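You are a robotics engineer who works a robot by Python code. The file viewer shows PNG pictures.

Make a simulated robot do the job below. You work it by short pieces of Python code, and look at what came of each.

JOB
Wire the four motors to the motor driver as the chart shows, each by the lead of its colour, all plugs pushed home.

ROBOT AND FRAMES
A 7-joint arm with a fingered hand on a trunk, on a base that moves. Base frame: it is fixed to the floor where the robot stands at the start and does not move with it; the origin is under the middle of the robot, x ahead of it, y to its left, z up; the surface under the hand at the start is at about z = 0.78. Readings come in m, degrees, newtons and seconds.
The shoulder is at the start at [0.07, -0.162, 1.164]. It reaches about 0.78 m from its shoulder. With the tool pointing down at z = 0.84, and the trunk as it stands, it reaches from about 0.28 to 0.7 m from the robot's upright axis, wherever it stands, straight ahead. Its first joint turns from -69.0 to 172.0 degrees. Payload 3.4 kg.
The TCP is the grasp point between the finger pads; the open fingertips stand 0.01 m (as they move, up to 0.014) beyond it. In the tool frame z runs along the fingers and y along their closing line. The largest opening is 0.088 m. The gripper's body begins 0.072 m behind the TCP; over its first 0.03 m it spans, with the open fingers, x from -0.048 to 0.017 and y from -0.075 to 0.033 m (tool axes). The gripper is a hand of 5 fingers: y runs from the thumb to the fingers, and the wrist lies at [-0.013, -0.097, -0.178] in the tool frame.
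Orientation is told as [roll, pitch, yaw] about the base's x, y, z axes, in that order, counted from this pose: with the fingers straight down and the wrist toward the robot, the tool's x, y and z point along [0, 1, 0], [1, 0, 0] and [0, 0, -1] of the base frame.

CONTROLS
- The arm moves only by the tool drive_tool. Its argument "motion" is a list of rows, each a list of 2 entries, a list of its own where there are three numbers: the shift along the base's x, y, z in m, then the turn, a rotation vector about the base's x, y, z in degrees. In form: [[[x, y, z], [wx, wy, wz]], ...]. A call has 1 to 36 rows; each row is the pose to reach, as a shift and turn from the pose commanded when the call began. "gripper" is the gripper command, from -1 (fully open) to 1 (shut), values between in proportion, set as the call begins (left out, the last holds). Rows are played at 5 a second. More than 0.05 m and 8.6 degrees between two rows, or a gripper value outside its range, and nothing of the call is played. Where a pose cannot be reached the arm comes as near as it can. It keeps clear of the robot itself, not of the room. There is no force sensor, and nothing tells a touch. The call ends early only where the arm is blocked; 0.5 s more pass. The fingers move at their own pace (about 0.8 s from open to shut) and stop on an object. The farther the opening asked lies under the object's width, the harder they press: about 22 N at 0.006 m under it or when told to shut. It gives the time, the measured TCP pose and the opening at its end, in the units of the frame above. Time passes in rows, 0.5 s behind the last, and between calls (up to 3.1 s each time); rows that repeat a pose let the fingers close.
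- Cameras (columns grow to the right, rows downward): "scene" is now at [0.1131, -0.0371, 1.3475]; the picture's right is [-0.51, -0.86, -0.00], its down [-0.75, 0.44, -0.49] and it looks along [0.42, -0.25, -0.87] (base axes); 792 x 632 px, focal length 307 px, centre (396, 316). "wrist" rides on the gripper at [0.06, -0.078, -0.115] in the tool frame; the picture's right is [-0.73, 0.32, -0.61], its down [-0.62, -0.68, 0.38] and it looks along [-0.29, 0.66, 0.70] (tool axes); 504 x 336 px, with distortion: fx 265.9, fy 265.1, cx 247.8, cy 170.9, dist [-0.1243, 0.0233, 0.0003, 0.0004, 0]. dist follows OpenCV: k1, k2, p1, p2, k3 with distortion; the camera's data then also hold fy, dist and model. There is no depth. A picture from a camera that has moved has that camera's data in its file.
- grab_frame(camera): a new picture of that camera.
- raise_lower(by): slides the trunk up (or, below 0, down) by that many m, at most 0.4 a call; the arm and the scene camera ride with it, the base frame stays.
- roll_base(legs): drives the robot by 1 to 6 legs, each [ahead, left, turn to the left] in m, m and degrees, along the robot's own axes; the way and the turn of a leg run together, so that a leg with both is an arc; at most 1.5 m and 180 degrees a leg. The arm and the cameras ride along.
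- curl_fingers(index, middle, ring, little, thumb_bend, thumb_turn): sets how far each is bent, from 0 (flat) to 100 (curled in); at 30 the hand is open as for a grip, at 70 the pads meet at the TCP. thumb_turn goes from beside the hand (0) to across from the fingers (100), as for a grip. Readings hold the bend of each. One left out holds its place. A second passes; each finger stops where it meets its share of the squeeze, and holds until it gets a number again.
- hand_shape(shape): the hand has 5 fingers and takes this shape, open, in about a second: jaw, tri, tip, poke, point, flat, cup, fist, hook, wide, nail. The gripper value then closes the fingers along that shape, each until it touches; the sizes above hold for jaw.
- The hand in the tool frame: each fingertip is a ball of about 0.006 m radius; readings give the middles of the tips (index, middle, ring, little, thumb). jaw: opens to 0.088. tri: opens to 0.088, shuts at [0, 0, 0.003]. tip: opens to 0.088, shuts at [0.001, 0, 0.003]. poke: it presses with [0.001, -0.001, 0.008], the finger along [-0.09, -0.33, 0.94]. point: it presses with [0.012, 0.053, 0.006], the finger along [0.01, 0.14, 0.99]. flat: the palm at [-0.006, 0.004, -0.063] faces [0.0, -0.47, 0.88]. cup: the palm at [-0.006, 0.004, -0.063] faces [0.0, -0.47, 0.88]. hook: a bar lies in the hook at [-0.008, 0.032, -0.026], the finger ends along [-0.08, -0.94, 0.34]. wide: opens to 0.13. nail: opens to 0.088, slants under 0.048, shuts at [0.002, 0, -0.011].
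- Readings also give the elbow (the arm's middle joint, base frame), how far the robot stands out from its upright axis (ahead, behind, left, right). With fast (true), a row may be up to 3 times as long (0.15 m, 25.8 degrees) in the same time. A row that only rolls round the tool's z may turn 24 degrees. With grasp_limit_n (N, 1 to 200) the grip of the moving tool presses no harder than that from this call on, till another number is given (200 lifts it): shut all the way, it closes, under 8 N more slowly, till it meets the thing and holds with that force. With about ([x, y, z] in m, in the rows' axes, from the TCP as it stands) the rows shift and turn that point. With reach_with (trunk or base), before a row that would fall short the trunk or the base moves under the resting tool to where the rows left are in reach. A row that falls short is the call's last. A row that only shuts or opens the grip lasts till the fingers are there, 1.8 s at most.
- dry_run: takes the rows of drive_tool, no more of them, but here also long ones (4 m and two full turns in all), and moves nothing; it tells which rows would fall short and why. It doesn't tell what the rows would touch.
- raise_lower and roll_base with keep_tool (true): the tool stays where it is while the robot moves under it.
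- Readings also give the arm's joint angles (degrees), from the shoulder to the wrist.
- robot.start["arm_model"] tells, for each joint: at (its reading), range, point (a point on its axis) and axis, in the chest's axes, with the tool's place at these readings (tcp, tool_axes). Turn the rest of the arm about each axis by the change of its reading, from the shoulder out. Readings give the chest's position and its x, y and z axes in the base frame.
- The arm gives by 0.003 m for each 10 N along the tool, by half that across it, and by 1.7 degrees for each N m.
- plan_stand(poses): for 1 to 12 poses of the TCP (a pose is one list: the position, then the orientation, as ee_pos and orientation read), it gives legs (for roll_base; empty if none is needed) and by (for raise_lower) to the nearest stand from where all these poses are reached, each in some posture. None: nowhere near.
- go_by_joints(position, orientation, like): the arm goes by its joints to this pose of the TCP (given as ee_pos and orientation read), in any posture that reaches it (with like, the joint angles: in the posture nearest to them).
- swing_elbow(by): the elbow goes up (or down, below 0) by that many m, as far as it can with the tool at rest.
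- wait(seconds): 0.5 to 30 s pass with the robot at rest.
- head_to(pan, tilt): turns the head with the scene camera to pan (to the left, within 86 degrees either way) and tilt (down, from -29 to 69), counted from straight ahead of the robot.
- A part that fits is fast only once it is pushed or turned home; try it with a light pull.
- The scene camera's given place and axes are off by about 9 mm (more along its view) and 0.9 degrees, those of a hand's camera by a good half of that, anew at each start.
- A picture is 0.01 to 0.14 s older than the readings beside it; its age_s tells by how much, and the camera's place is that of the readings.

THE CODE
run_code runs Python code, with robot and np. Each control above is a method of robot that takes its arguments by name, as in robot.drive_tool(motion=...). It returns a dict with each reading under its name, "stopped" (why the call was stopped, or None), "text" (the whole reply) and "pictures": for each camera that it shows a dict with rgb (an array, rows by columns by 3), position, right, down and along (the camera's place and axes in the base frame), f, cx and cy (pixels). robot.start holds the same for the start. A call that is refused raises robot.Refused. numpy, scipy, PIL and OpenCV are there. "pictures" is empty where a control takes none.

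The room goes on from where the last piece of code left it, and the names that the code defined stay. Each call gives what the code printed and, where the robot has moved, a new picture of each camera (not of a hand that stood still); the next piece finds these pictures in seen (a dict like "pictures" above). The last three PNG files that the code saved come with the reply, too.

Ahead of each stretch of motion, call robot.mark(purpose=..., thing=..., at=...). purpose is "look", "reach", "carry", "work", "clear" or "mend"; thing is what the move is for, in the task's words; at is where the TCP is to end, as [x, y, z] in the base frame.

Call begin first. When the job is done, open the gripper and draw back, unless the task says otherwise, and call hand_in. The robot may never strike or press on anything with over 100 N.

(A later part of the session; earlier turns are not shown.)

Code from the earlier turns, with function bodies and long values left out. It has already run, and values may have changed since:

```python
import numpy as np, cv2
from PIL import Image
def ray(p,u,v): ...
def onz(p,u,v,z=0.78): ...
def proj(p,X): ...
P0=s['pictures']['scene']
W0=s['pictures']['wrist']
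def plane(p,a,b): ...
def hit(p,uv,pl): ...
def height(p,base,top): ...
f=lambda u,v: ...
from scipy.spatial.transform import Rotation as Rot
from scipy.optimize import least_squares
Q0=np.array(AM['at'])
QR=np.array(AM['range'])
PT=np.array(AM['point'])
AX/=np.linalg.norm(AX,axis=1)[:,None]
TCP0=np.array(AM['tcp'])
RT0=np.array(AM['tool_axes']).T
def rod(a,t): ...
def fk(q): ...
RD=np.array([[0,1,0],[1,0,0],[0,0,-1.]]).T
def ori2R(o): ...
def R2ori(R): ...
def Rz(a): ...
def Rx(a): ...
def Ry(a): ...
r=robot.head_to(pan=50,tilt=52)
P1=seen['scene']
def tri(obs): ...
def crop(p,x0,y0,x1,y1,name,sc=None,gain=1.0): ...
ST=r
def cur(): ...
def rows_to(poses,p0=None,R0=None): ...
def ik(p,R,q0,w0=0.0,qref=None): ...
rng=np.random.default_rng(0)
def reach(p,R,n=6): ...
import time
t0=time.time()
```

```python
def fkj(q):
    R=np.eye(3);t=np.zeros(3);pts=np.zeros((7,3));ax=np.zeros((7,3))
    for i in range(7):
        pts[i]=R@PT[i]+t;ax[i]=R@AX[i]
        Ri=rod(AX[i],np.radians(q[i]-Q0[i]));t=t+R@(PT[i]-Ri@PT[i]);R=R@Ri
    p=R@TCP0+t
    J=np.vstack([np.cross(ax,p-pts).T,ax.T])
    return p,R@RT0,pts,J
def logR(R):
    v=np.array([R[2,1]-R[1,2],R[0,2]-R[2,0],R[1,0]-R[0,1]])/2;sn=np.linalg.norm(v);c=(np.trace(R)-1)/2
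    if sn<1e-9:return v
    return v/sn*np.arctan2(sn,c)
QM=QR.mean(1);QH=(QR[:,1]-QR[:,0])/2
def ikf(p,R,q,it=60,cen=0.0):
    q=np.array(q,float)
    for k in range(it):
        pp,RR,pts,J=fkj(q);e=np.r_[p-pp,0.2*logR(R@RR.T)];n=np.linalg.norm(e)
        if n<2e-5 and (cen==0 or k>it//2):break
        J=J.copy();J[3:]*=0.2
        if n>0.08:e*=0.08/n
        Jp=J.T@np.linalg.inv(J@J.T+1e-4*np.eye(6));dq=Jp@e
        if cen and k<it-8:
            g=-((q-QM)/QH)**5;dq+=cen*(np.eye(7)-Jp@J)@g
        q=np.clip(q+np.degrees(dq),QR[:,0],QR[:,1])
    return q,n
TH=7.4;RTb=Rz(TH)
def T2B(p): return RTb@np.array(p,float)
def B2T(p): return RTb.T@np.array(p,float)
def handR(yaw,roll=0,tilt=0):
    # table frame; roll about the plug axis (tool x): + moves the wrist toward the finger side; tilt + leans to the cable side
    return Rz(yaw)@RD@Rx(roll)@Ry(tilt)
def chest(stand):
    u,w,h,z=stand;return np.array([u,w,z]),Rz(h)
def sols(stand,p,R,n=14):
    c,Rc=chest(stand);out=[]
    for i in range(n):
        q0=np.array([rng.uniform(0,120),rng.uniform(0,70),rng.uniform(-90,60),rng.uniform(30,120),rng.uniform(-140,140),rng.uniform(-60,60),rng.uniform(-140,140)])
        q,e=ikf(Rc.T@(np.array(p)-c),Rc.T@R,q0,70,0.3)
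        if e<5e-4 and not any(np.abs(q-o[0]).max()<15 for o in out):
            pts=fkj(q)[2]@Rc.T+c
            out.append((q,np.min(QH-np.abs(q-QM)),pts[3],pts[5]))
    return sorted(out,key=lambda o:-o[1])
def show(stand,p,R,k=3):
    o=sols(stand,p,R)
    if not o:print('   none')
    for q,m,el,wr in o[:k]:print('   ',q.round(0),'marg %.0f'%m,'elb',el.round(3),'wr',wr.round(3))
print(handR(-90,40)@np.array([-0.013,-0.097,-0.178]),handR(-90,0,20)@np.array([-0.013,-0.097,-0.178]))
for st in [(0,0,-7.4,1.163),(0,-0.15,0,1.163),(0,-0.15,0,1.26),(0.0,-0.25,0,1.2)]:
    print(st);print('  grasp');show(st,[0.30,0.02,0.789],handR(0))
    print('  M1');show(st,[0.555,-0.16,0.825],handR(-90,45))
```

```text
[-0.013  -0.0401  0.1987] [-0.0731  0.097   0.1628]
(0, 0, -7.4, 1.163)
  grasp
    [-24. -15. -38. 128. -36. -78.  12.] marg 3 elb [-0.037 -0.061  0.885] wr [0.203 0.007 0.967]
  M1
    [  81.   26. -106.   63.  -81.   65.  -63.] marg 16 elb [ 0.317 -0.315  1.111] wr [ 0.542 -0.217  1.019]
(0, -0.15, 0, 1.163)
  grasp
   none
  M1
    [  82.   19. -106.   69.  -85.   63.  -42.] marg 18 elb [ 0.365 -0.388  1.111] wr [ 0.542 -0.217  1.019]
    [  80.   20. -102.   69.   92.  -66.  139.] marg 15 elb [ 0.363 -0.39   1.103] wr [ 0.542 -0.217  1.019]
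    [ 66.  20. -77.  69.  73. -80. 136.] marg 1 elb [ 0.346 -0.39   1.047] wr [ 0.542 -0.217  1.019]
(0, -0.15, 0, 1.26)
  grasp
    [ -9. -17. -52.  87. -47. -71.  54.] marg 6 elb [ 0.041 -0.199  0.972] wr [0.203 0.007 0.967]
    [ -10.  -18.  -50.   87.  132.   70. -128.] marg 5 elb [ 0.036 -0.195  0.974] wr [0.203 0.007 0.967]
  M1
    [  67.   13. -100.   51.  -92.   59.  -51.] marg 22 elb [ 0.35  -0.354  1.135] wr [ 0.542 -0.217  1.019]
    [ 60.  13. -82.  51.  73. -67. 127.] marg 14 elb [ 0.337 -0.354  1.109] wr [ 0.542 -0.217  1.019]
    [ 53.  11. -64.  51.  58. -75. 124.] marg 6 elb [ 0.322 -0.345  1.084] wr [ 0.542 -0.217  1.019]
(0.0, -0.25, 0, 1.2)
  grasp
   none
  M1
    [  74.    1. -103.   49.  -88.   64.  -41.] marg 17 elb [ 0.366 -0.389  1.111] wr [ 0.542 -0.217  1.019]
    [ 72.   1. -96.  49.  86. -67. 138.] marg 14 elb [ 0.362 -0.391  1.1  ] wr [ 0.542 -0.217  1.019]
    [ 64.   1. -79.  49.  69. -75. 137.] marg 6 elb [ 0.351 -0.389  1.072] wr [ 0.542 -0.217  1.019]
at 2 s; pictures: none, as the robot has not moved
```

```python
CH=dict(u0=0.331,u1=0.50,z0=0.78,z1=1.023,w0=-0.125,w1=0.305)
BOX={'drv':([0.573,-0.275,0.78],[0.65,-0.05,0.86]),'elb':([0.573,-0.475,0.78],[0.625,-0.40,0.885]),'claw':([0.573,-0.63,0.78],[0.625,-0.555,0.885]),
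     'sh':([0.573,0.03,0.78],[0.625,0.10,0.885]),'base':([0.573,0.18,0.78],[0.625,0.26,0.885])}
def dbox(P,lo,hi):
    lo=np.array(lo);hi=np.array(hi);d=np.maximum(lo-P,P-hi)
    return np.linalg.norm(np.maximum(d,0),axis=1)+np.minimum(d.max(1),0)
def dchart(P):
    a=np.array([CH['u0'],CH['z0']]);b=np.array([CH['u1'],CH['z1']]);Q=P[:,[0,2]]
    t=np.clip((Q-a)@(b-a)/((b-a)@(b-a)),0,1);d=np.linalg.norm(Q-a-t[:,None]*(b-a),axis=1)
    dw=np.maximum(np.maximum(CH['w0']-P[:,1],P[:,1]-CH['w1']),0);return np.hypot(d,dw)
HS=np.array([[0.005,0.022,-0.02,0.009],[-0.022,0.022,-0.02,0.009],[0.008,0.03,-0.045,0.011],[-0.036,0.03,-0.045,0.011],[0.005,0.02,-0.075,0.015],[-0.034,0.02,-0.075,0.015],
  [0,-0.025,-0.025,0.009],[0.002,-0.04,-0.06,0.014],[-0.005,-0.02,-0.095,0.022],[-0.026,-0.02,-0.095,0.022],[-0.015,-0.055,-0.115,0.035],[-0.013,-0.075,-0.148,0.04],[-0.013,-0.097,-0.178,0.047],[0.064,-0.085,-0.123,0.02],[0.035,-0.08,-0.135,0.012]])
def hand_spheres(p,R): return HS[:,:3]@R.T+p,HS[:,3]
def arm_spheres(stand,q):
    c,Rc=chest(stand);p,R,pts,_=fkj(q);pts=pts@Rc.T+c
    t=np.linspace(0,1,6)[:,None]
    P=np.vstack([pts[1]+t*(pts[3]-pts[1]),pts[3]+t*(pts[5]-pts[3])]);rad=np.r_[[0.055]*6,[0.05]*6]
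    return P,rad,Rc@p+c,Rc@R
def clear_env(P,rad):
    o={'chart':(dchart(P)-rad).min(),'table':(dbox(P,[0.228,-0.73,0.74],[0.885,0.385,0.78])-rad).min(),'wall':(0.9-P[:,0]-rad).min()}
    o['dev']=min((dbox(P,*b)-rad).min() for b in BOX.values());return o
def clear_arm(stand,q):
    P,rad,p,R=arm_spheres(stand,q);o=clear_env(P,rad);c,Rc=chest(stand)
    H,hr=hand_spheres(p,R);PP=np.vstack([P[2:],H]);rr_=np.r_[rad[2:],hr];L=(PP-c)@Rc
    o['self']=min((dbox(L,[-0.12,-0.10,-0.22],[0.13,0.10,0.07])-rr_).min(),(dbox(L,[-0.08,-0.09,0.07],[0.14,0.09,0.3])-rr_).min())
    return o
SEEDS=[[80,25,-100,65,-80,62,-60],[20,10,-50,90,-50,-50,50],[50,50,-70,80,0,0,0],[60,40,-90,70,-90,50,-120],[60,30,-60,70,60,-60,60],[110,30,-100,90,-80,70,-90],[60,30,-80,70,80,-60,130]]
def best(stand,p,R,seeds=SEEDS):
    c,Rc=chest(stand);b=(-99,None,None)
    wr=Rc.T@(np.array(p)+R@np.array([-0.013,-0.097,-0.178])-c)
    if np.linalg.norm(wr-PT[1])>0.565:return b
    for q0 in seeds:
        q,e=ikf(Rc.T@(np.array(p)-c),Rc.T@R,q0,40,0.3)
        if e<5e-4:
            m=np.min(QH-np.abs(q-QM));cl=clear_arm(stand,q);sc=min(m,600*cl['self']+5,600*cl['chart'])
            if sc>b[0]:b=(sc,q,cl)
    return b
t0=time.time();res=[]
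for u in (-0.15,-0.05,0.05):
  for w in (0.1,-0.05,-0.2,-0.35):
    for h in (-20,0,20,40):
      for z in (1.163,1.26):
        st=(u,w,h,z);b2=best(st,[0.545,-0.13,0.825],handR(-90,55),SEEDS[:1]+SEEDS[-1:])
        if b2[0]<3:continue
        b1=best(st,[0.30,0.02,0.789],handR(0),SEEDS[:3]+SEEDS[5:6])
        res.append((min(b1[0],b2[0]),st,b1,b2))
res.sort(key=lambda a:-a[0])
for a in res[:8]:print(round(a[0],1),a[1],None if a[2][1] is None else a[2][1].round(0),a[3][1].round(0))
print(time.time()-t0)
```

```text
18.0 (0.05, 0.1, 0, 1.26) [-29.  20. -33. 126. -25. -63.  44.] [ 58.  48. -90.  66. -80.  55. -81.]
17.4 (0.05, 0.1, -20, 1.26) [-18.  16. -45. 120. -19. -64.  30.] [ 64.  16. -95.  40. -77.  63. -92.]
17.1 (-0.05, 0.1, 40, 1.26) [-45.  21.   2. 127. -16. -60.  63.] [  27.   76.  -79.   43.  -34.   52. -112.]
17.0 (-0.05, 0.1, 20, 1.26) [-28.  19. -12. 123. -14. -64.  45.] [  53.   53.  -84.   35.  -62.   61. -102.]
14.3 (0.05, 0.1, 20, 1.26) [-42.  24. -23. 130. -32. -62.  63.] [ 29.  73. -65.  77. 104. -48.  99.]
9.4 (0.05, 0.1, 40, 1.26) [-57.  23. -14. 131. -39. -61.  83.] [  21.   91.  -90.   79.  -18.   28. -120.]
6.0 (-0.15, -0.2, 40, 1.163) [  90.   22. -133.  104. -133.   75.  -39.] [ 70.  52. -90.  43. -69.  62. -66.]
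5.0 (-0.05, -0.35, 40, 1.163) [  86.   -9. -129.   75. -114.   76.  -43.] [ 73.  45. -93.  70. -88.  55. -27.]
4.797069072723389
at 2 s; pictures: none, as the robot has not moved
```

```python
PICS=[('P0',P0),('P1',P1),('W0',W0)]
def upd(r,pr=True):
    global ST
    ST=r
    if pr:
        p=np.array(r['ee_pos'])
        print('t',r['time_s'],'stop',r['stopped'],'T',B2T(p),'ori',r['orientation'],'w',r['gripper_width'],'q',r['joint angles'],'elbT',B2T(r['elbow']).round(3),'base',r['robot x, y, heading'],'chest',r['chest position'][2])
    return r
def stand_now():
    x,y,h=ST['robot x, y, heading'];c=B2T(ST['chest position']);return (c[0],c[1],h-TH,c[2])
for st in [(-0.15,-0.05,0,1.163),(-0.15,-0.1,10,1.163),(-0.2,0,0,1.163),(-0.15,0.05,0,1.163),(-0.2,-0.1,10,1.163)]:
    print(st);show(st,[0.30,0.02,0.789],handR(0))
robot.mark(purpose="reach",thing="yellow lead's left plug",at=[0.292,0.06,0.789])
r=upd(robot.hand_shape(shape='tri'));print(r['bend'],r['fingertips'])
```

```text
(-0.15, -0.05, 0, 1.163)
    [  85.    3. -126.  101. -142.   70.  -58.] marg 11 elb [ 0.227 -0.204  1.121] wr [0.203 0.007 0.967]
    [  76.    8. -115.  101.   33.  -77.  112.] marg 4 elb [ 0.217 -0.23   1.079] wr [0.203 0.007 0.967]
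(-0.15, -0.1, 10, 1.163)
    [  80.    9. -119.  100.   37.  -78.  120.] marg 3 elb [ 0.247 -0.218  1.094] wr [0.203 0.007 0.967]
(-0.2, 0, 0, 1.163)
    [  81.   15. -119.   97. -145.   66.  -72.] marg 15 elb [ 0.169 -0.215  1.103] wr [0.203 0.007 0.967]
    [ 62.  20. -93.  97.  25. -77.  87.] marg 4 elb [ 0.134 -0.24   1.021] wr [0.203 0.007 0.967]
(-0.15, 0.05, 0, 1.163)
    [  80.   25. -121.  113. -153.   72.  -68.] marg 9 elb [ 0.203 -0.22   1.099] wr [0.203 0.007 0.967]
(-0.2, -0.1, 10, 1.163)
    [  84.    7. -123.   90. -138.   67.  -63.] marg 14 elb [ 0.201 -0.21   1.115] wr [0.203 0.007 0.967]
    [  73.   12. -108.   90.   34.  -76.  105.] marg 5 elb [ 0.191 -0.235  1.067] wr [0.203 0.007 0.967]
    [  18.  -16.  -22.   90.  153.   81. -150.] marg 0 elb [-0.006 -0.133  0.892] wr [0.203 0.007 0.967]
t 2.8 stop None T [0.3839 0.0938 1.1329] ori [0.2, 0.0, 0.0] w 0.0863 q [137.7, -2.5, -99.9, 107.6, -82.7, 77.0, -71.6] elbT [ 0.264 -0.156  1.388] base [0.0013, 0.0005, -0.1] chest 1.1626
[31.0, 30.0, 93.0, 92.0, 30.0, 97.0] [[0.006, 0.0493, 0.0024], [-0.0071, 0.0502, 0.0034], [-0.0212, -0.006, -0.0439], [-0.0312, -0.0088, -0.0466], [-0.0001, -0.0505, 0.0018]]
at 3 s; pictures: scene, wrist
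```

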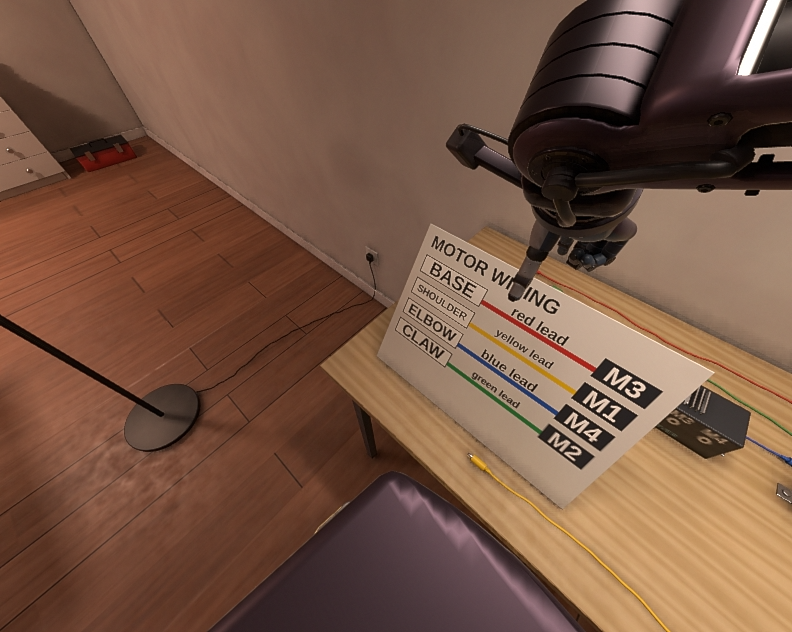

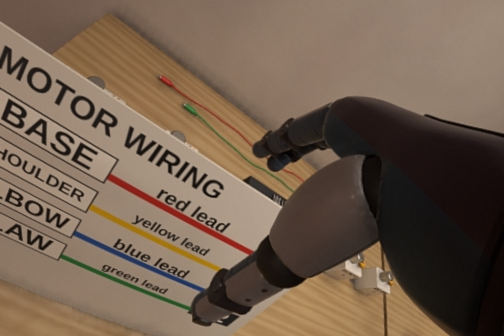

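```python
PICS.append(('W1',seen['wrist']))
def leg_to(u,w,h):
    x,y,hd=ST['robot x, y, heading'];d=Rz(-hd)@(T2B([u,w,0])-np.array([x,y,0]));dh=h+TH-hd
    # arc: chord is the body-frame way turned by half the turn
    a=np.radians(dh);k=1 if abs(a)<1e-6 else (a/2)/np.sin(a/2)
    d=k*Rz(-dh/2)@d
    return [float(d[0]),float(d[1]),float(dh)]
r=upd(robot.roll_base(legs=[leg_to(-0.19,-0.05,0)]));print(stand_now())
r=upd(robot.head_to(pan=-8,tilt=48))
```

```text
t 4.8 stop None T [0.1793 0.0934 1.1342] ori [0.0, 0.0, 7.5] w 0.0863 q [137.7, -2.5, -99.9, 107.6, -82.7, 77.0, -71.6] elbT [ 0.092 -0.169  1.389] base [-0.1739, -0.0754, 7.8] chest 1.1643
(np.float64(-0.1879917732201361), np.float64(-0.05222243963612684), 0.39999999999999947, np.float64(1.1643))
t 6.5 stop None T [0.1803 0.094  1.133 ] ori [0.0, 0.0, 7.5] w 0.0863 q [137.7, -2.5, -99.9, 107.6, -82.7, 77.0, -71.6] elbT [ 0.092 -0.169  1.389] base [-0.174, -0.0755, 7.8] chest 1.1639
at 6 s; pictures: scene, wrist
```

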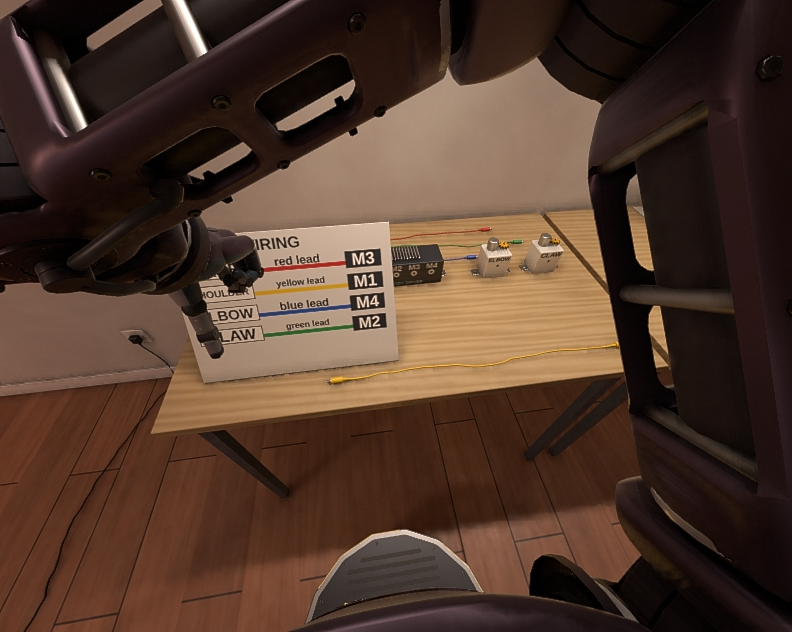

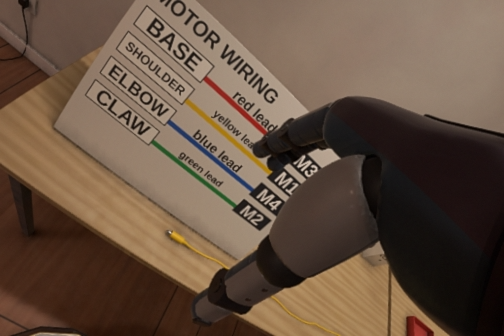

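```python
P2=seen['scene'];W2=seen['wrist'];PICS+=[('P2',P2),('W2',W2)]
from scipy.spatial.transform import Slerp
from scipy.interpolate import PchipInterpolator
def curT():
    p,R=cur();return B2T(p),RTb.T@R
def path(way,vmax=0.04,wmax=7.0,nmin=3,start=None,ease=True):
    """way: list of (pT,RT); smooth path through them; returns poses in table frame"""
    p0,R0=start if start is not None else curT()
    Ps=[p0]+[np.array(w[0],float) for w in way];Rs=[R0]+[w[1] for w in way]
    L=[0]
    for i in range(1,len(Ps)):
        L.append(L[-1]+max(np.linalg.norm(Ps[i]-Ps[i-1])/vmax,np.degrees(Rot.from_matrix(Rs[i]@Rs[i-1].T).magnitude())/wmax,1e-3))
    L=np.array(L);fp=PchipInterpolator(L,np.array(Ps)) if len(Ps)>2 else (lambda x:Ps[0]+np.outer(x/L[-1],Ps[1]-Ps[0]))
    fr=Slerp(L,Rot.from_matrix(Rs))
    n=max(nmin,int(np.ceil(L[-1]))+(2 if ease else 0))
    while True:
        v=np.ones(n)
        if ease and n>=3:
            v[0]=0.5;v[-1]=0.35
            if n>=5:v[-2]=0.75
        x=np.cumsum(v)/v.sum()*L[-1];x[-1]=L[-1];x=np.minimum(x,L[-1])
        PP=fp(x);RR=fr(x).as_matrix()
        if np.linalg.norm(np.diff(np.vstack([p0,PP]),axis=0),axis=1).max()<=min(0.0495,vmax*1.25):break
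        n+=1
    return list(zip(PP,RR))
def toB(poses): return [(T2B(p),RTb@R) for p,R in poses]
def simulate(poses,stand=None,q=None,cen=0.15,pr=True):
    stand=stand or stand_now();q=np.array(ST['joint angles'] if q is None else q,float);c,Rc=chest(stand);worst={};wm=99;we=0
    for p,R in poses:
        q,e=ikf(Rc.T@(p-c),Rc.T@R,q,24,cen);we=max(we,e);wm=min(wm,np.min(QH-np.abs(q-QM)))
        for k,v in clear_arm(stand,q).items():worst['a_'+k]=min(worst.get('a_'+k,9),v)
        for k,v in clear_env(*hand_spheres(p,R)).items():worst['h_'+k]=min(worst.get('h_'+k,9),v)
    if pr:print('sim n',len(poses),'err %.4f marg %.0f'%(we,wm),{k:round(float(v),3) for k,v in worst.items()},'q',q.round(0))
    return q,we,wm,worst
def dry(poses):
    t=robot.dry_run(motion=rows_to(toB(poses)))['text'];print('dry:',t.split('\n')[0][:400]);return t
LOG=[]
def drive(poses,**kw):
    r=upd(robot.drive_tool(motion=rows_to(toB(poses)),**kw));keep(r);return r
def keep(r):
    global Wl,Pl
    for c,p in r['pictures'].items():
        p['st']={k:v for k,v in r.items() if k not in('pictures','text')}
        LOG.append((c,p))
        if c=='wrist':Wl=p
        else:Pl=p
def gval(w): return 1-2*w/0.088
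print(B2T(onz(P2,336,380,0.786)),B2T(onz(W2,178,238,0.786)),B2T(onz(P2,620,346,0.786)),B2T(onz(P2,288,496,0)),B2T(onz(P2,530,458,0)))
ps=path([([0.275,0.02,0.90],handR(0))]);simulate(ps);t=dry(ps)
if 'short' not in t.split('\n')[0]:
    r=drive(ps,gripper=gval(0.034));print(r['fingertips'],r['bend'],r['pictures'].keys())
```

```text
[0.2998 0.0179 0.786 ] [0.2945 0.0286 0.786 ] [ 0.3003 -0.6376  0.786 ] [0.2829 0.3179 0.    ] [ 0.2887 -0.6801  0.    ]
sim n 9 err 0.0000 marg 12 {'a_chart': 0.246, 'a_table': 0.252, 'a_wall': 0.658, 'a_dev': 0.39, 'a_self': -0.003, 'h_chart': 0.099, 'h_table': 0.131, 'h_wall': 0.584, 'h_dev': 0.264} q [ 105.    4. -124.  109. -125.   68.  -60.]
dry: every row is in reach
t 9.3 stop None T [0.2739 0.0197 0.8997] ori [0.0, 0.1, 7.5] w 0.0343 q [106.0, 3.1, -125.0, 109.7, -124.8, 66.5, -59.2] elbT [ 0.185 -0.207  1.232] base [-0.174, -0.0755, 7.8] chest 1.1636
[[0.007, 0.0224, 0.0026], [-0.0073, 0.0232, 0.0027], [-0.0215, -0.0058, -0.0461], [-0.0305, -0.0078, -0.053], [0.0002, -0.0235, 0.0016]] [55.0, 55.0, 95.0, 96.0, 53.0, 100.0] dict_keys([])
at 9 s; pictures: scene, wrist
```

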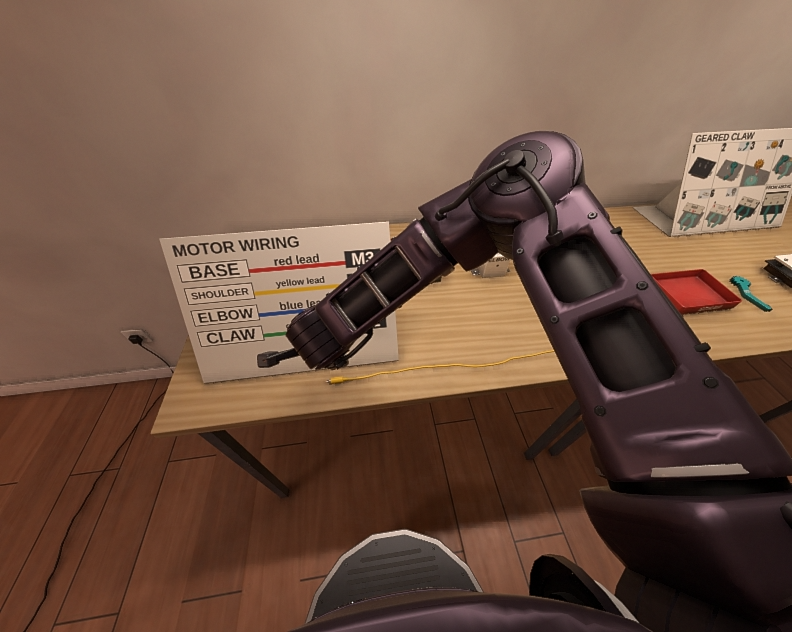

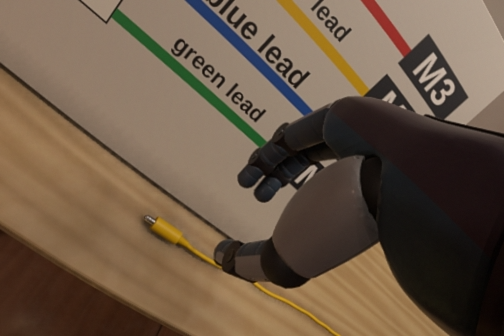

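```python
def snap(c='wrist',n=1):
    acc=[];
    for i in range(n):
        r=robot.grab_frame(camera=c);p=r['pictures'][c];acc.append(p['rgb'].astype(float))
    p=dict(p);p['rgb']=np.clip(np.mean(acc,0)+.5,0,255).astype(np.uint8);p['st']={k:v for k,v in ST.items() if k not in('pictures','text')};LOG.append((c,p));return p
W3=snap('wrist',4);P3=snap('scene',2);PICS+=[('W3',W3),('P3',P3)]
from PIL import ImageDraw
def zoom(p,x0,y0,x1,y1,name,sc=None,gain=1.3,pts=(),lines=(),grid=10):
    x0,y0,x1,y1=map(int,(max(x0,0),max(y0,0),min(x1,p['rgb'].shape[1]),min(y1,p['rgb'].shape[0])))
    im=p['rgb'][y0:y1,x0:x1];im=(255*(im/255.)**(1/gain)).astype(np.uint8)
    sc=sc or max(1,int(1100/max(x1-x0,y1-y0)))
    I=Image.fromarray(im).resize(((x1-x0)*sc,(y1-y0)*sc),Image.BICUBIC);D=ImageDraw.Draw(I)
    m=lambda u,v:((u-x0+.5)*sc,(v-y0+.5)*sc)
    if grid:
        for u in range((x0//grid+1)*grid,x1,grid):
            x,_=m(u,0);D.line([x,0,x,8],fill=(0,255,255));D.text((x-8,9),str(u),fill=(0,255,255))
        for v in range((y0//grid+1)*grid,y1,grid):
            _,y=m(0,v);D.line([0,y,8,y],fill=(0,255,255));D.text((10,y-5),str(v),fill=(0,255,255))
    for q in pts:
        x,y=m(*q[:2]);c=q[2] if len(q)>2 else (0,255,255);D.line([x-6,y,x+6,y],fill=c);D.line([x,y-6,x,y+6],fill=c)
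    for l in lines:
        c=(0,255,255)
        if isinstance(l,tuple):l,c=l
        D.line([m(*q) for q in l],fill=c)
    I.save(name);return sc
def tool2B(p,x):
    st=p['st'];return np.array(x)@ori2R(st['orientation']).T+np.array(st['ee_pos'])
ft=proj(W3,tool2B(W3,ST['fingertips']))
print(ft)
zoom(W3,130,140,300,300,'a.png',pts=list(ft))
zoom(W3,135,205,205,260,'b.png',grid=5)
zoom(P3,610,115,792,260,'c.png')
print({k:v for k,v in W3.items() if k not in('rgb','st')})
R=ori2R(ST['orientation']);print(R.T@(W3['position']-ST['ee_pos']),R.T@W3['right'],R.T@W3['down'],R.T@W3['along'])
```

```text
[[244.2557 185.3606]
 [261.2083 198.2472]
 [334.0412 230.5407]
 [358.4062 241.3631]
 [225.4244 257.141 ]]
{'position': array([0.1849, 0.1021, 1.0148]), 'right': array([ 0.415 , -0.6787,  0.606 ]), 'down': array([-0.595 , -0.7063, -0.3837]), 'along': array([ 0.6884, -0.2014, -0.6969]), 'f': 265.9, 'cx': 247.8, 'cy': 170.9, 'fy': 265.1, 'dist': array([-0.1243,  0.0233,  0.0003,  0.0004,  0.    ]), 'model': 'radial', 'age_s': 0.026}
[ 0.0579 -0.0775 -0.115 ] [-0.7271  0.3218 -0.6066] [-0.6226 -0.6814  0.3849] [-0.2895  0.6574  0.6958]
at 9 s; pictures: a.png, b.png, c.png
```

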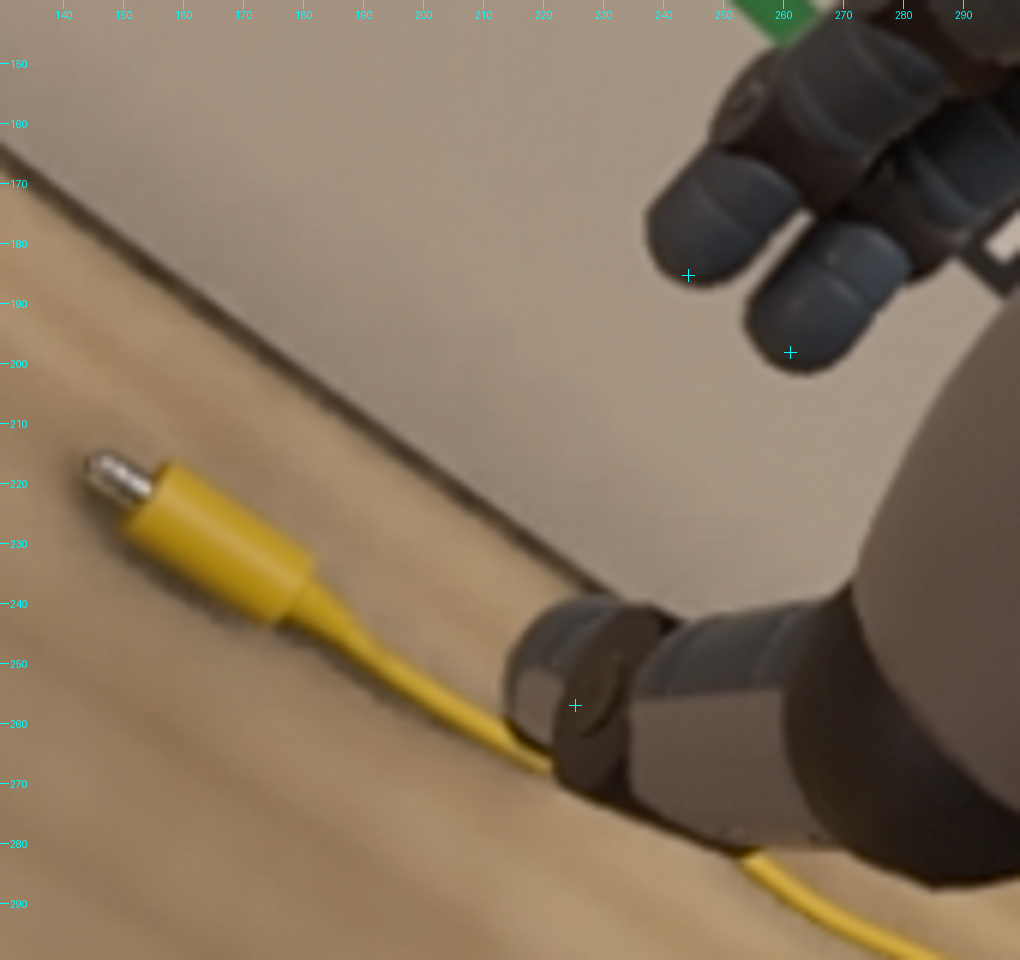

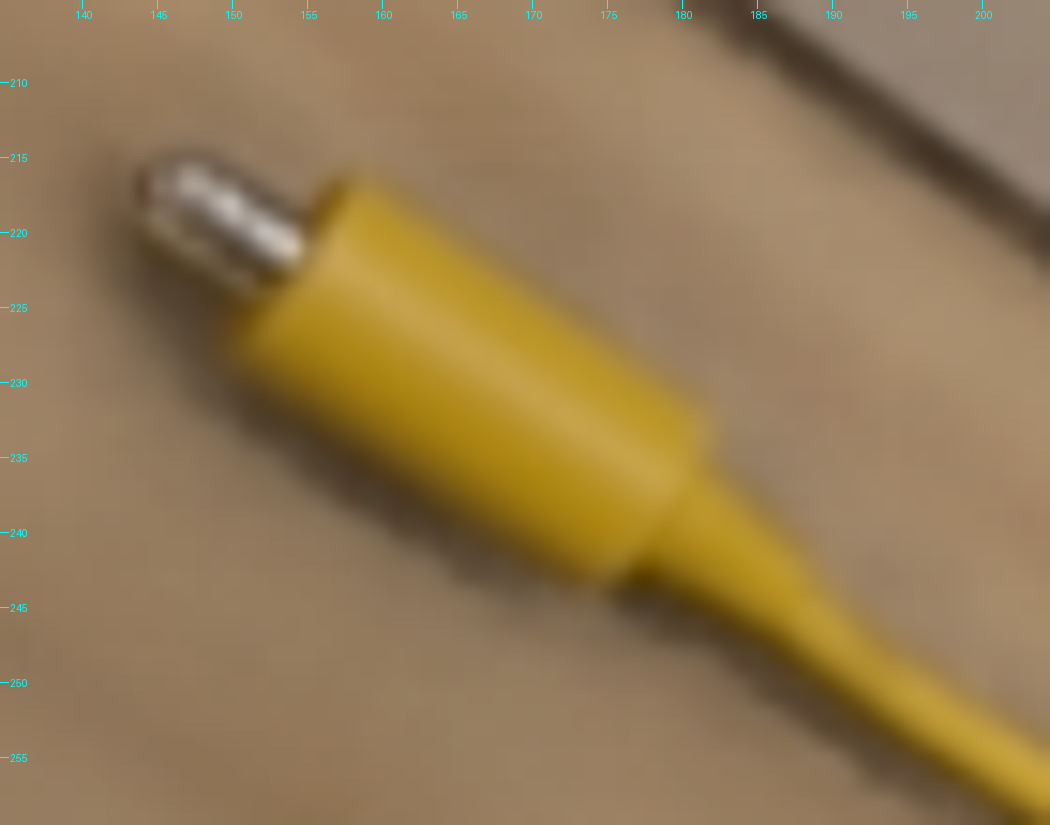

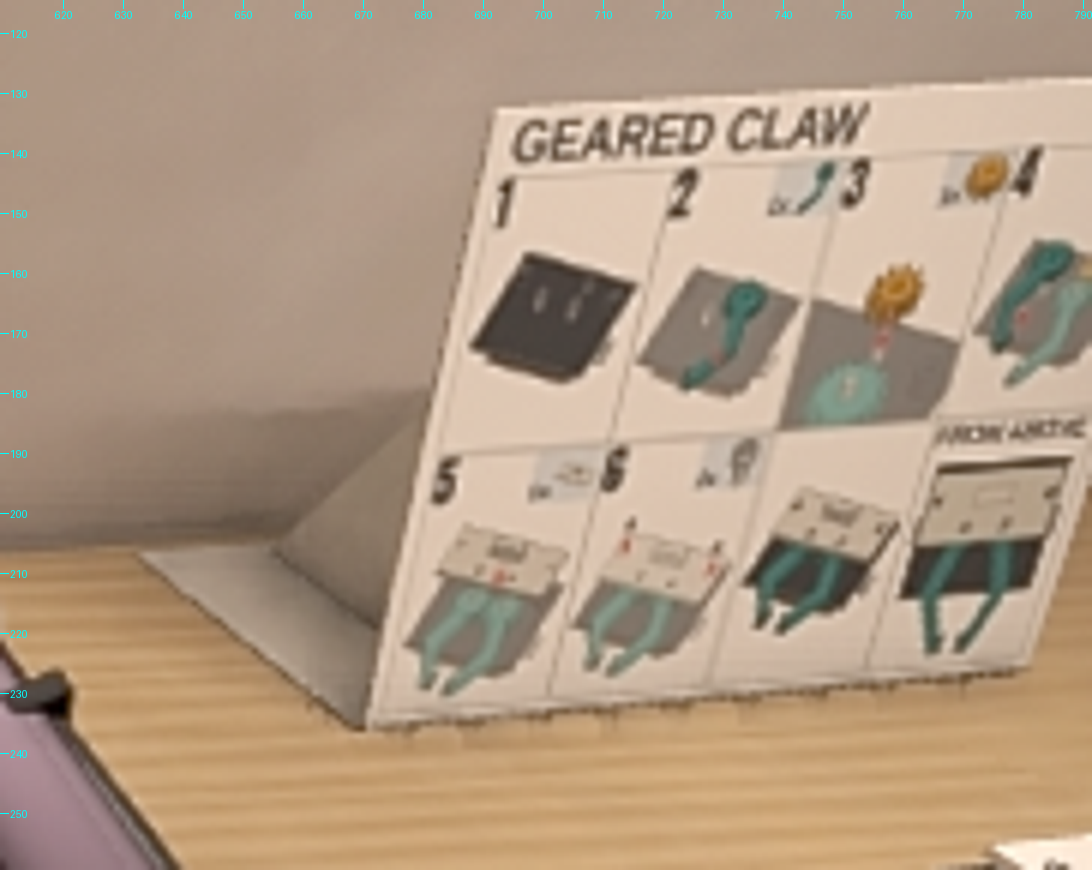

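```python
for n,p in PICS: print(n,p['position'],p['right'],p['along'])
# chart plane rectification and patch matching
def camR(p): 
    R=np.array([p['right'],p['down'],p['along']]).T;U,_,V=np.linalg.svd(R);return U@V
C0=T2B([0.331,0.305,0.78]);ex=T2B([0,-1,0]);ey=T2B([0.169,0,0.243]);ey/=np.linalg.norm(ey)
def rect(p,O,ex,ey,W,H,res=0.0007):
    a,b=np.meshgrid(np.arange(0,W,res),np.arange(H,0,-res))
    X=O+a[...,None]*ex+b[...,None]*ey;uv=proj(p,X).astype(np.float32)
    d=X-p['position'];z=d@p['along'];bad=(z<0.02)|(np.hypot(d@p['right'],d@p['down'])>1.6*z);uv[bad]=-10
    return cv2.remap(p['rgb'],uv[...,0],uv[...,1],cv2.INTER_CUBIC),X
ims=[rect(p,C0-0.02*ex-0.02*ey,ex,ey,0.47,0.34)[0] for n,p in PICS if n!='W1']
Image.fromarray(np.vstack([np.hstack(ims[:3]),np.hstack(ims[3:6])])).save('a.png')
zoom(W2,235,120,315,190,'b.png',pts=[]);zoom(W2,180,270,260,336,'c.png')
```

```text
P0 [ 0.1131 -0.0371  1.3475] [-0.5052 -0.863  -0.0001] [ 0.4246 -0.2484 -0.8706]
P1 [0.1041 0.063  1.3591] [ 0.7649 -0.6442 -0.0006] [ 0.3964  0.4714 -0.7878]
W0 [0.2901 0.2021 1.2472] [ 0.3208 -0.7276  0.6063] [ 0.6583 -0.289  -0.695 ]
W1 [0.2898 0.2021 1.2472] [ 0.321  -0.7279  0.6059] [ 0.658  -0.2888 -0.6954]
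P2 [-0.042  -0.0696  1.3649] [-0.0069 -1.     -0.0004] [ 0.6679 -0.0043 -0.7442]
W2 [0.0825 0.1636 1.2493] [ 0.414  -0.6795  0.6058] [ 0.689  -0.2008 -0.6964]
W3 [0.1849 0.1021 1.0148] [ 0.415  -0.6787  0.606 ] [ 0.6884 -0.2014 -0.6969]
P3 [-0.0414 -0.0698  1.3645] [-0.007  -1.     -0.0005] [ 0.6676 -0.0044 -0.7445]
at 9 s; pictures: b.png, c.png
```

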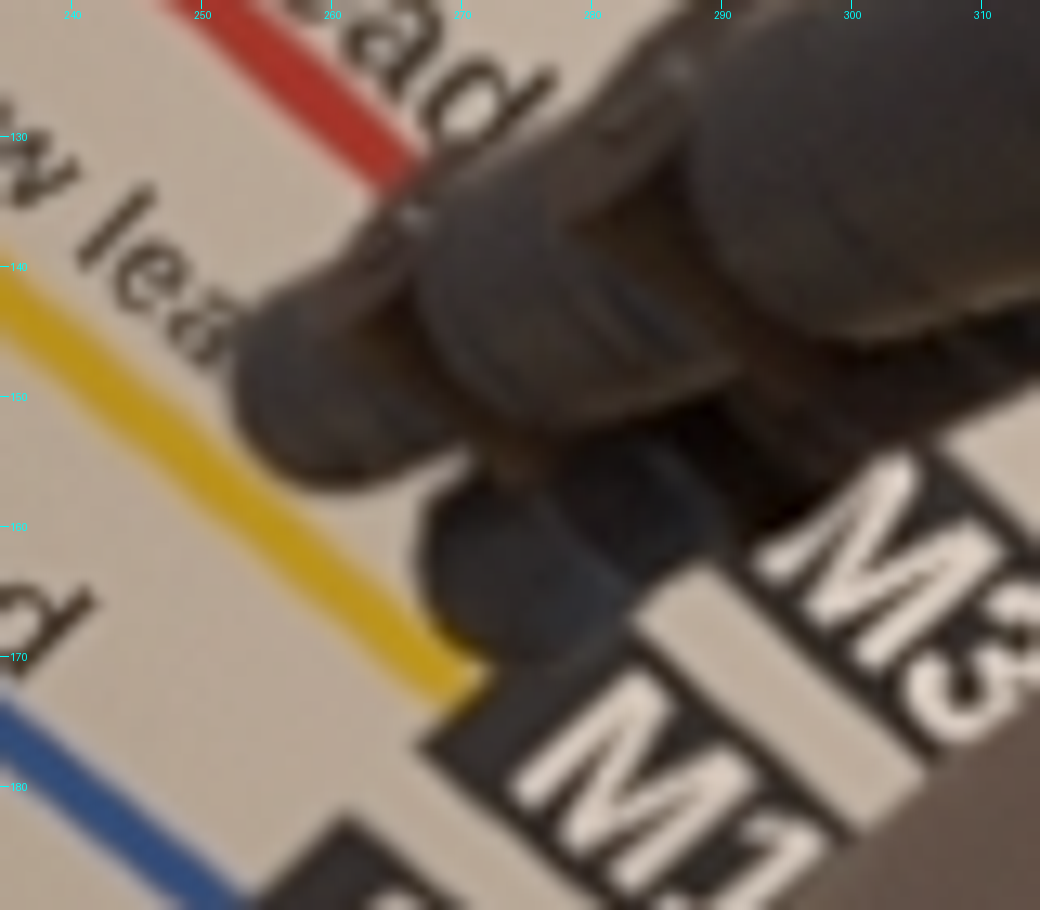

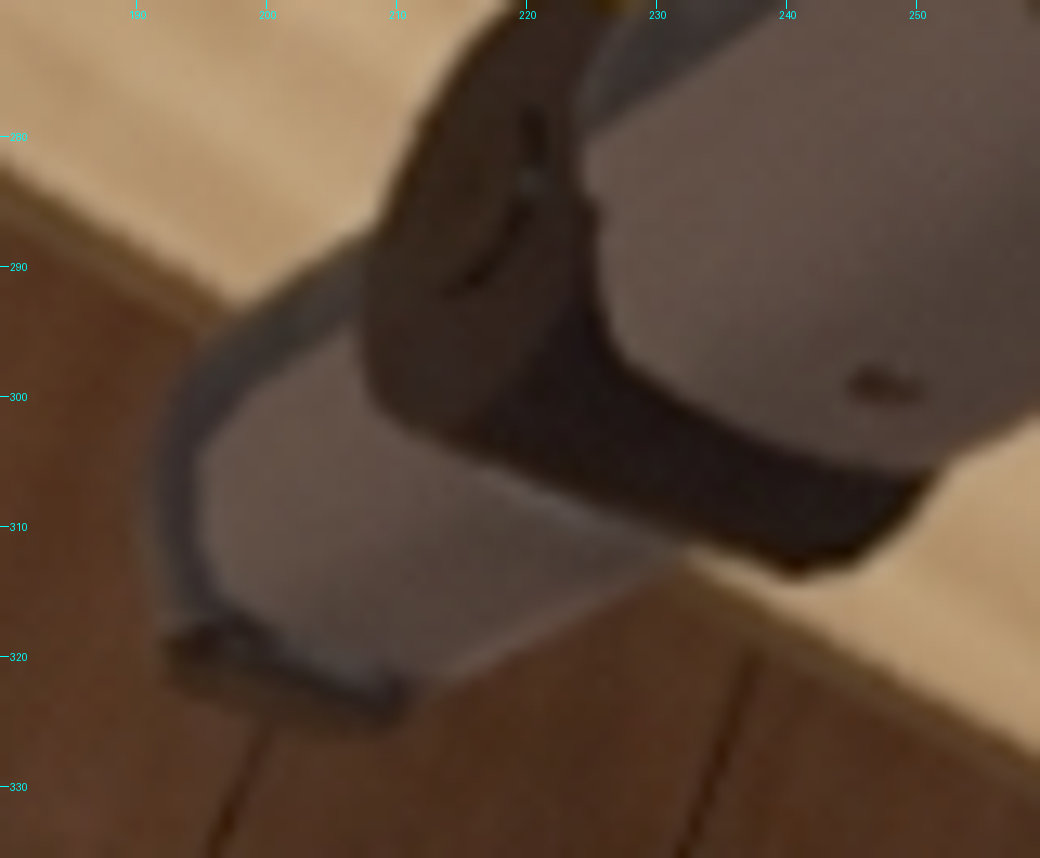

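View /workdir/runs/start0/a.png

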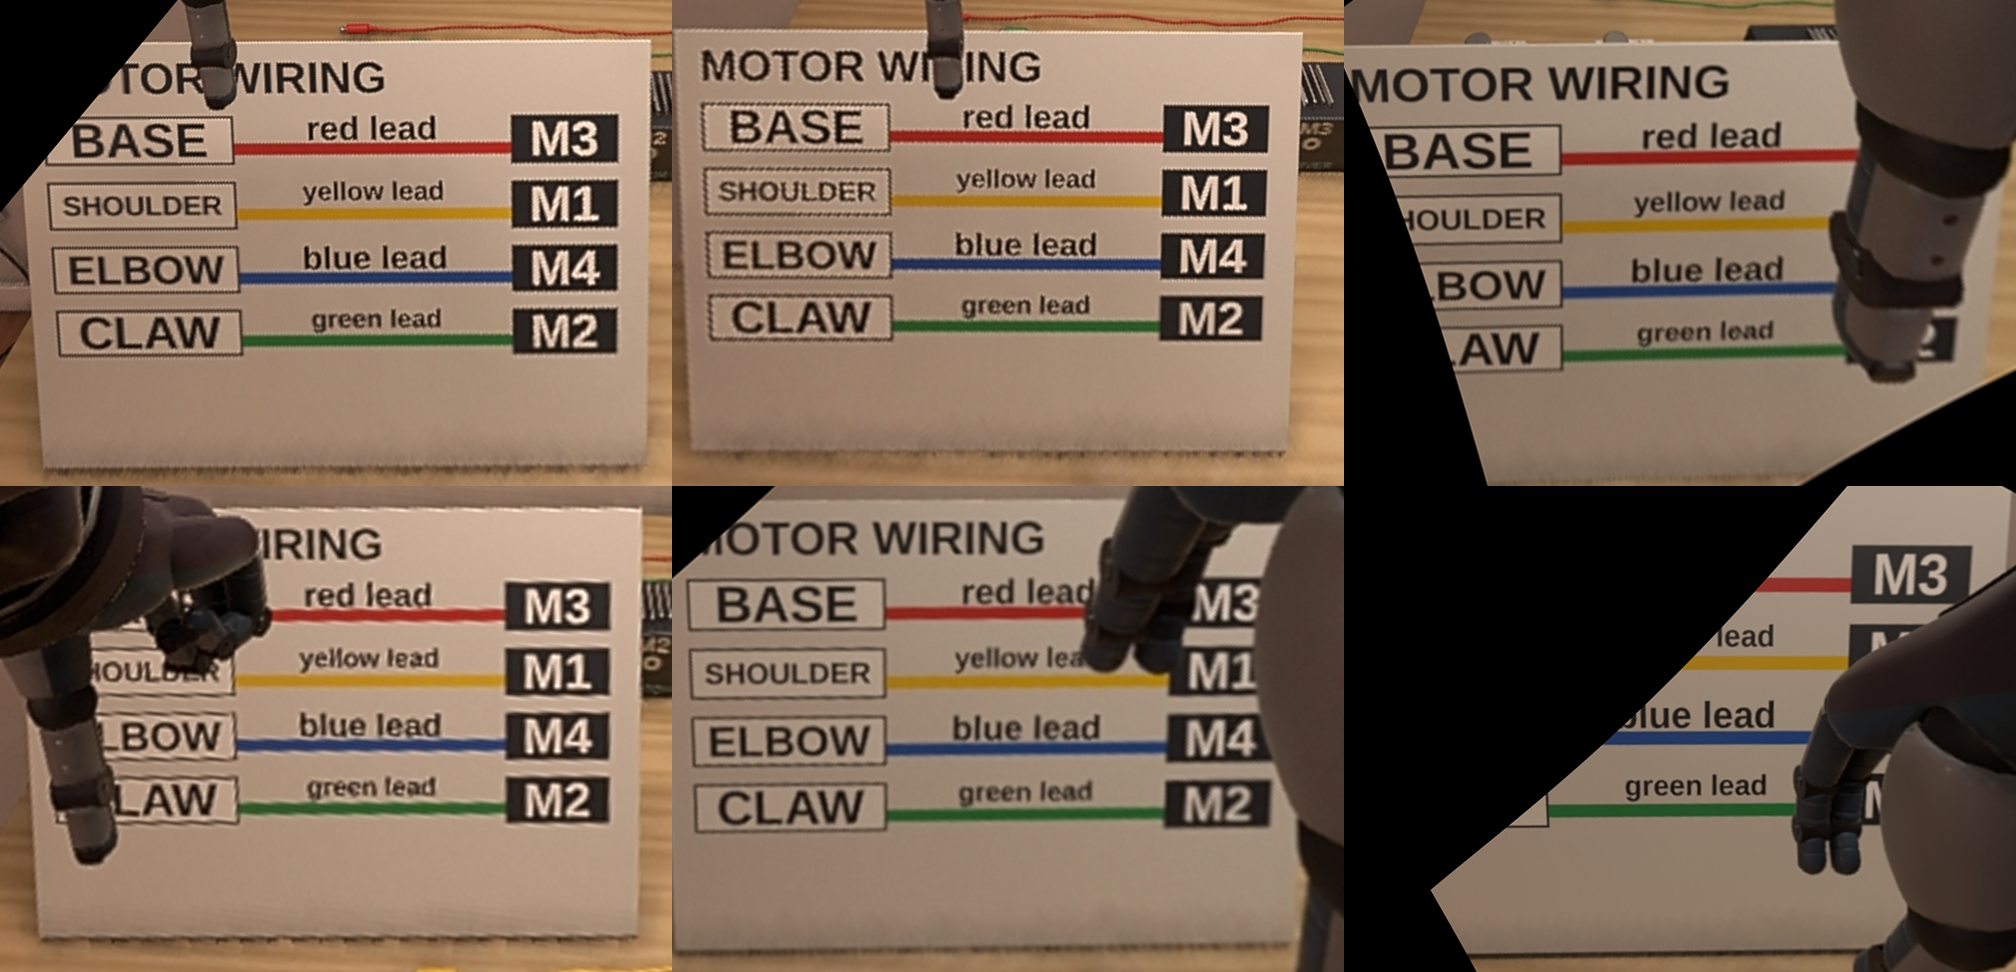

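```python
from scipy.sparse import lil_matrix
CAL={'wrist':np.zeros(6),'scene':np.zeros(6)}
def kind(p): return 'wrist' if 'dist' in p else 'scene'
def fix(p,cal=None,extra=None):
    c=CAL[kind(p)] if cal is None else cal;R=camR(p)
    q=dict(p);R2=R@Rot.from_rotvec(c[3:6]).as_matrix();pos=np.array(p['position'])+R@c[:3]
    if extra is not None:
        pos=pos+extra[:3];R2=Rot.from_rotvec(extra[3:]).as_matrix()@R2
    q['position']=pos;q['right'],q['down'],q['along']=R2.T;return q
def gray(im): return cv2.GaussianBlur(cv2.cvtColor(im,cv2.COLOR_RGB2GRAY).astype(np.float32),(0,0),1.3)
CHO=C0-0.02*ex-0.02*ey
refim,refX=rect(P1,CHO,ex,ey,0.47,0.34);refg=gray(refim)
mask=np.zeros(refg.shape,np.uint8);mask[45:345,30:600]=255;mask[:110,240:310]=0
cor=cv2.goodFeaturesToTrack(refg,70,0.03,28,mask=mask,blockSize=15)[:,0].astype(int)
def chart_match(p,Hpred=None,srch=30,h=22,thr=0.88):
    im,X=rect(p,CHO,ex,ey,0.47,0.34);g=gray(im);A=[];Bq=[];ids=[]
    for i,(x,y) in enumerate(cor):
        T=refg[y-h:y+h+1,x-h:x+h+1];x0=max(x-h-srch,0);y0=max(y-h-srch,0);S=g[y0:y+h+srch+1,x0:x+h+srch+1]
        m=cv2.matchTemplate(S,T,cv2.TM_CCOEFF_NORMED);_,mv,_,(a,b)=cv2.minMaxLoc(m)
        if mv<thr or a in(0,m.shape[1]-1) or b in(0,m.shape[0]-1):continue
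        da=(m[b,a-1]-m[b,a+1])/(2*(m[b,a-1]-2*mv+m[b,a+1]));db=(m[b-1,a]-m[b+1,a])/(2*(m[b-1,a]-2*mv+m[b+1,a]))
        A.append((x,y));Bq.append((x0+a+da+h,y0+b+db+h));ids.append(i)
    if len(A)<5:return {}
    Hh,inl=cv2.findHomography(np.float32(A),np.float32(Bq),cv2.RANSAC,1.2);out={}
    for i,(a,b),ok in zip(ids,Bq,inl[:,0]):
        if ok:out['c%d'%i]=proj(p,CHO+a*0.0007*ex+(0.34-b*0.0007)*ey)
    return out
VIEWS={}  # name -> dict(p, grp, obs)
for n,p in PICS:
    if n=='W1':continue
    VIEWS[n]=dict(p=p,grp=0 if n in('P0','P1','W0') else 1,obs=chart_match(p));print(n,len(VIEWS[n]['obs']))
ftW2=np.array([[0.006,0.0493,0.0024],[-0.0071,0.0502,0.0034],[-0.0001,-0.0505,0.0018]])
# nominal camera pose in the tool frame
CT=np.array([0.06,-0.078,-0.115]);CRt=np.array([[-0.7271,0.3218,-0.6066],[-0.6226,-0.6814,0.3849],[-0.2895,0.6574,0.6958]]).T
def toolcam(cal=None):
    q={k:W3[k] for k in('f','fy','cx','cy','dist')};q['position']=CT;q['right'],q['down'],q['along']=CRt.T;return fix(q,cal)
FT=[(ftW2[0],(260.5,149.0),0.8),(ftW2[1],(275,162.3),0.8),(ftW2[2],(204,308),2.5),([0.007,0.0224,0.0026],(246,178.3),0.8),([-0.0073,0.0232,0.0027],(262.5,192.7),0.8),([0.0002,-0.0235,0.0016],(225,251.5),1.5)]
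def gmove(q,g):
    R=rod(np.array([0,0,1.]),g[2]);q=dict(q);q['position']=R@q['position']+np.r_[g[:2],0]
    for k in('right','down','along'):q[k]=R@q[k]
    return q
LM={};GRP={};VX={}
def bundle(pr=True,useft=True):
    names=list(VIEWS);cnt={}
    for n in names:
        for k in VIEWS[n]['obs']:cnt[k]=cnt.get(k,0)+1
    ids=[k for k in cnt if cnt[k]>=2];ng=max(v['grp'] for v in VIEWS.values())
    for k in ids:
        if k not in LM:LM[k]=tri([(fix(v['p']),v['obs'][k]) for v in VIEWS.values() if k in v['obs']])
    x0=np.r_[CAL['wrist'],CAL['scene'],np.concatenate([GRP.get(g+1,np.zeros(3)) for g in range(ng)]),np.concatenate([VX.get(n,np.zeros(6)) for n in names]),np.concatenate([LM[k] for k in ids])]
    o1=12+3*ng;o2=o1+6*len(names);idx={k:i for i,k in enumerate(ids)}
    VO=[([idx[k] for k in VIEWS[n]['obs'] if k in idx],np.array([VIEWS[n]['obs'][k] for k in VIEWS[n]['obs'] if k in idx]).reshape(-1,2),np.array([0.25 if k[0]=='c' and k[1].isdigit() else 0.5 for k in VIEWS[n]['obs'] if k in idx])) for n in names]
    def res(x):
        X=x[o2:].reshape(-1,3);out=[]
        for j,n in enumerate(names):
            v=VIEWS[n];q=fix(v['p'],x[:6] if kind(v['p'])=='wrist' else x[6:12],x[o1+6*j:o1+6*j+6])
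            if v['grp']:q=gmove(q,x[12+3*v['grp']-3:12+3*v['grp']])
            out.append(((proj(q,X[VO[j][0]])-VO[j][1])/VO[j][2][:,None]).ravel())
        tc=toolcam(x[:6])
        out.append(np.concatenate([(proj(tc,f[0])-f[1])/f[2] for f in FT])*(1 if useft else 1e-3))
        out.append(x[:12]/np.r_[[.004]*3,[.008]*3,[.007]*3,[.014]*3]);out.append(x[12:o1]/np.tile([.004,.004,.005],ng));out.append(x[o1:o2]/np.tile([.0004]*3+[.0008]*3,len(names)))
        return np.concatenate(out)
    m=len(res(x0));S=lil_matrix((m,len(x0)));r0=0
    for j,n in enumerate(names):
        k=2*len(VO[j][0]);S[r0:r0+k,:o1]=1;S[r0:r0+k,o1+6*j:o1+6*j+6]=1
        for a,i in enumerate(VO[j][0]):S[r0+2*a:r0+2*a+2,o2+3*i:o2+3*i+3]=1
        r0+=k
    S[r0:r0+2*len(FT),:6]=1;r0+=2*len(FT)
    for i in range(o2):S[r0+i,i]=1
    from scipy.optimize._numdiff import approx_derivative,group_columns
    S=S.tocsr();G=group_columns(S);x=x0.copy()
    for it in range(8):
        f_=res(x);J=approx_derivative(res,x,method='2-point',abs_step=1e-7,sparsity=(S,G)).toarray();w=1/np.sqrt(1+(f_/2.5)**2);w[r0:]=1
        Jw=J*w[:,None];H=Jw.T@Jw;x=x-np.linalg.solve(H+1e-3*np.eye(len(x)),Jw.T@(f_*w))
    sd=np.sqrt(np.diag(np.linalg.inv(H+1e-3*np.eye(len(x)))));f_=res(x)
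    CAL['wrist']=x[:6];CAL['scene']=x[6:12]
    for g in range(ng):GRP[g+1]=x[12+3*g:15+3*g]
    for j,n in enumerate(names):VX[n]=x[o1+6*j:o1+6*j+6]
    for k in ids:LM[k]=x[o2+3*idx[k]:o2+3*idx[k]+3]
    if pr:
        u=np.r_[[1000]*3,[57.3]*3]
        print('wrist',(x[:6]*u).round(2),'+-',(sd[:6]*u).round(2));print('scene',(x[6:12]*u).round(2),'+-',(sd[6:12]*u).round(2))
        for g in range(ng):print('grp',g+1,(GRP[g+1]*[1000,1000,57.3]).round(2))
        r0=0
        for j,n in enumerate(names):
            k=2*len(VO[j][0]);print(n,k//2,'rms %.2f'%np.sqrt(np.mean(f_[r0:r0+k]**2)),(VX[n]*u).round(2));r0+=k
        print('ft',f_[r0:r0+2*len(FT)].round(1))
bundle()
print(toolcam()['position'])
```

```text
P0 61
P1 70
W0 23
P2 48
W2 55
W3 5
P3 43
wrist [-0.77  1.5  13.83 -1.37  0.6   0.82] +- [0.43 0.5  1.28 0.16 0.14 0.13]
scene [ -6.93   3.01 -10.23  -0.66   0.81   0.64] +- [0.69 0.74 0.93 0.07 0.1  0.13]
grp 1 [-5.99  1.17  0.2 ]
P0 61 rms 0.43 [ 0.11 -0.04  0.42  0.02 -0.06 -0.01]
P1 69 rms 0.21 [-0.83  0.4  -0.35  0.02  0.1   0.07]
W0 23 rms 0.42 [ 0.78 -0.37  0.65 -0.03 -0.04 -0.03]
P2 48 rms 0.34 [ 0.09 -0.44 -0.06 -0.07 -0.   -0.04]
W2 55 rms 0.51 [ 0.56 -0.63 -1.21 -0.03  0.03 -0.06]
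W3 5 rms 55.84 [-0.77  1.54  0.53  0.06 -0.    0.09]
P3 43 rms 0.37 [ 0.06 -0.46  0.01 -0.07 -0.01 -0.04]
ft [-0.2  0.5 -1.  -0.6  0.2  3.6 -0.4  1.3  2.   0.4  1.4  4.7]
[ 0.0556 -0.0702 -0.1043]
at 9 s; pictures: none, as the robot has not moved
```

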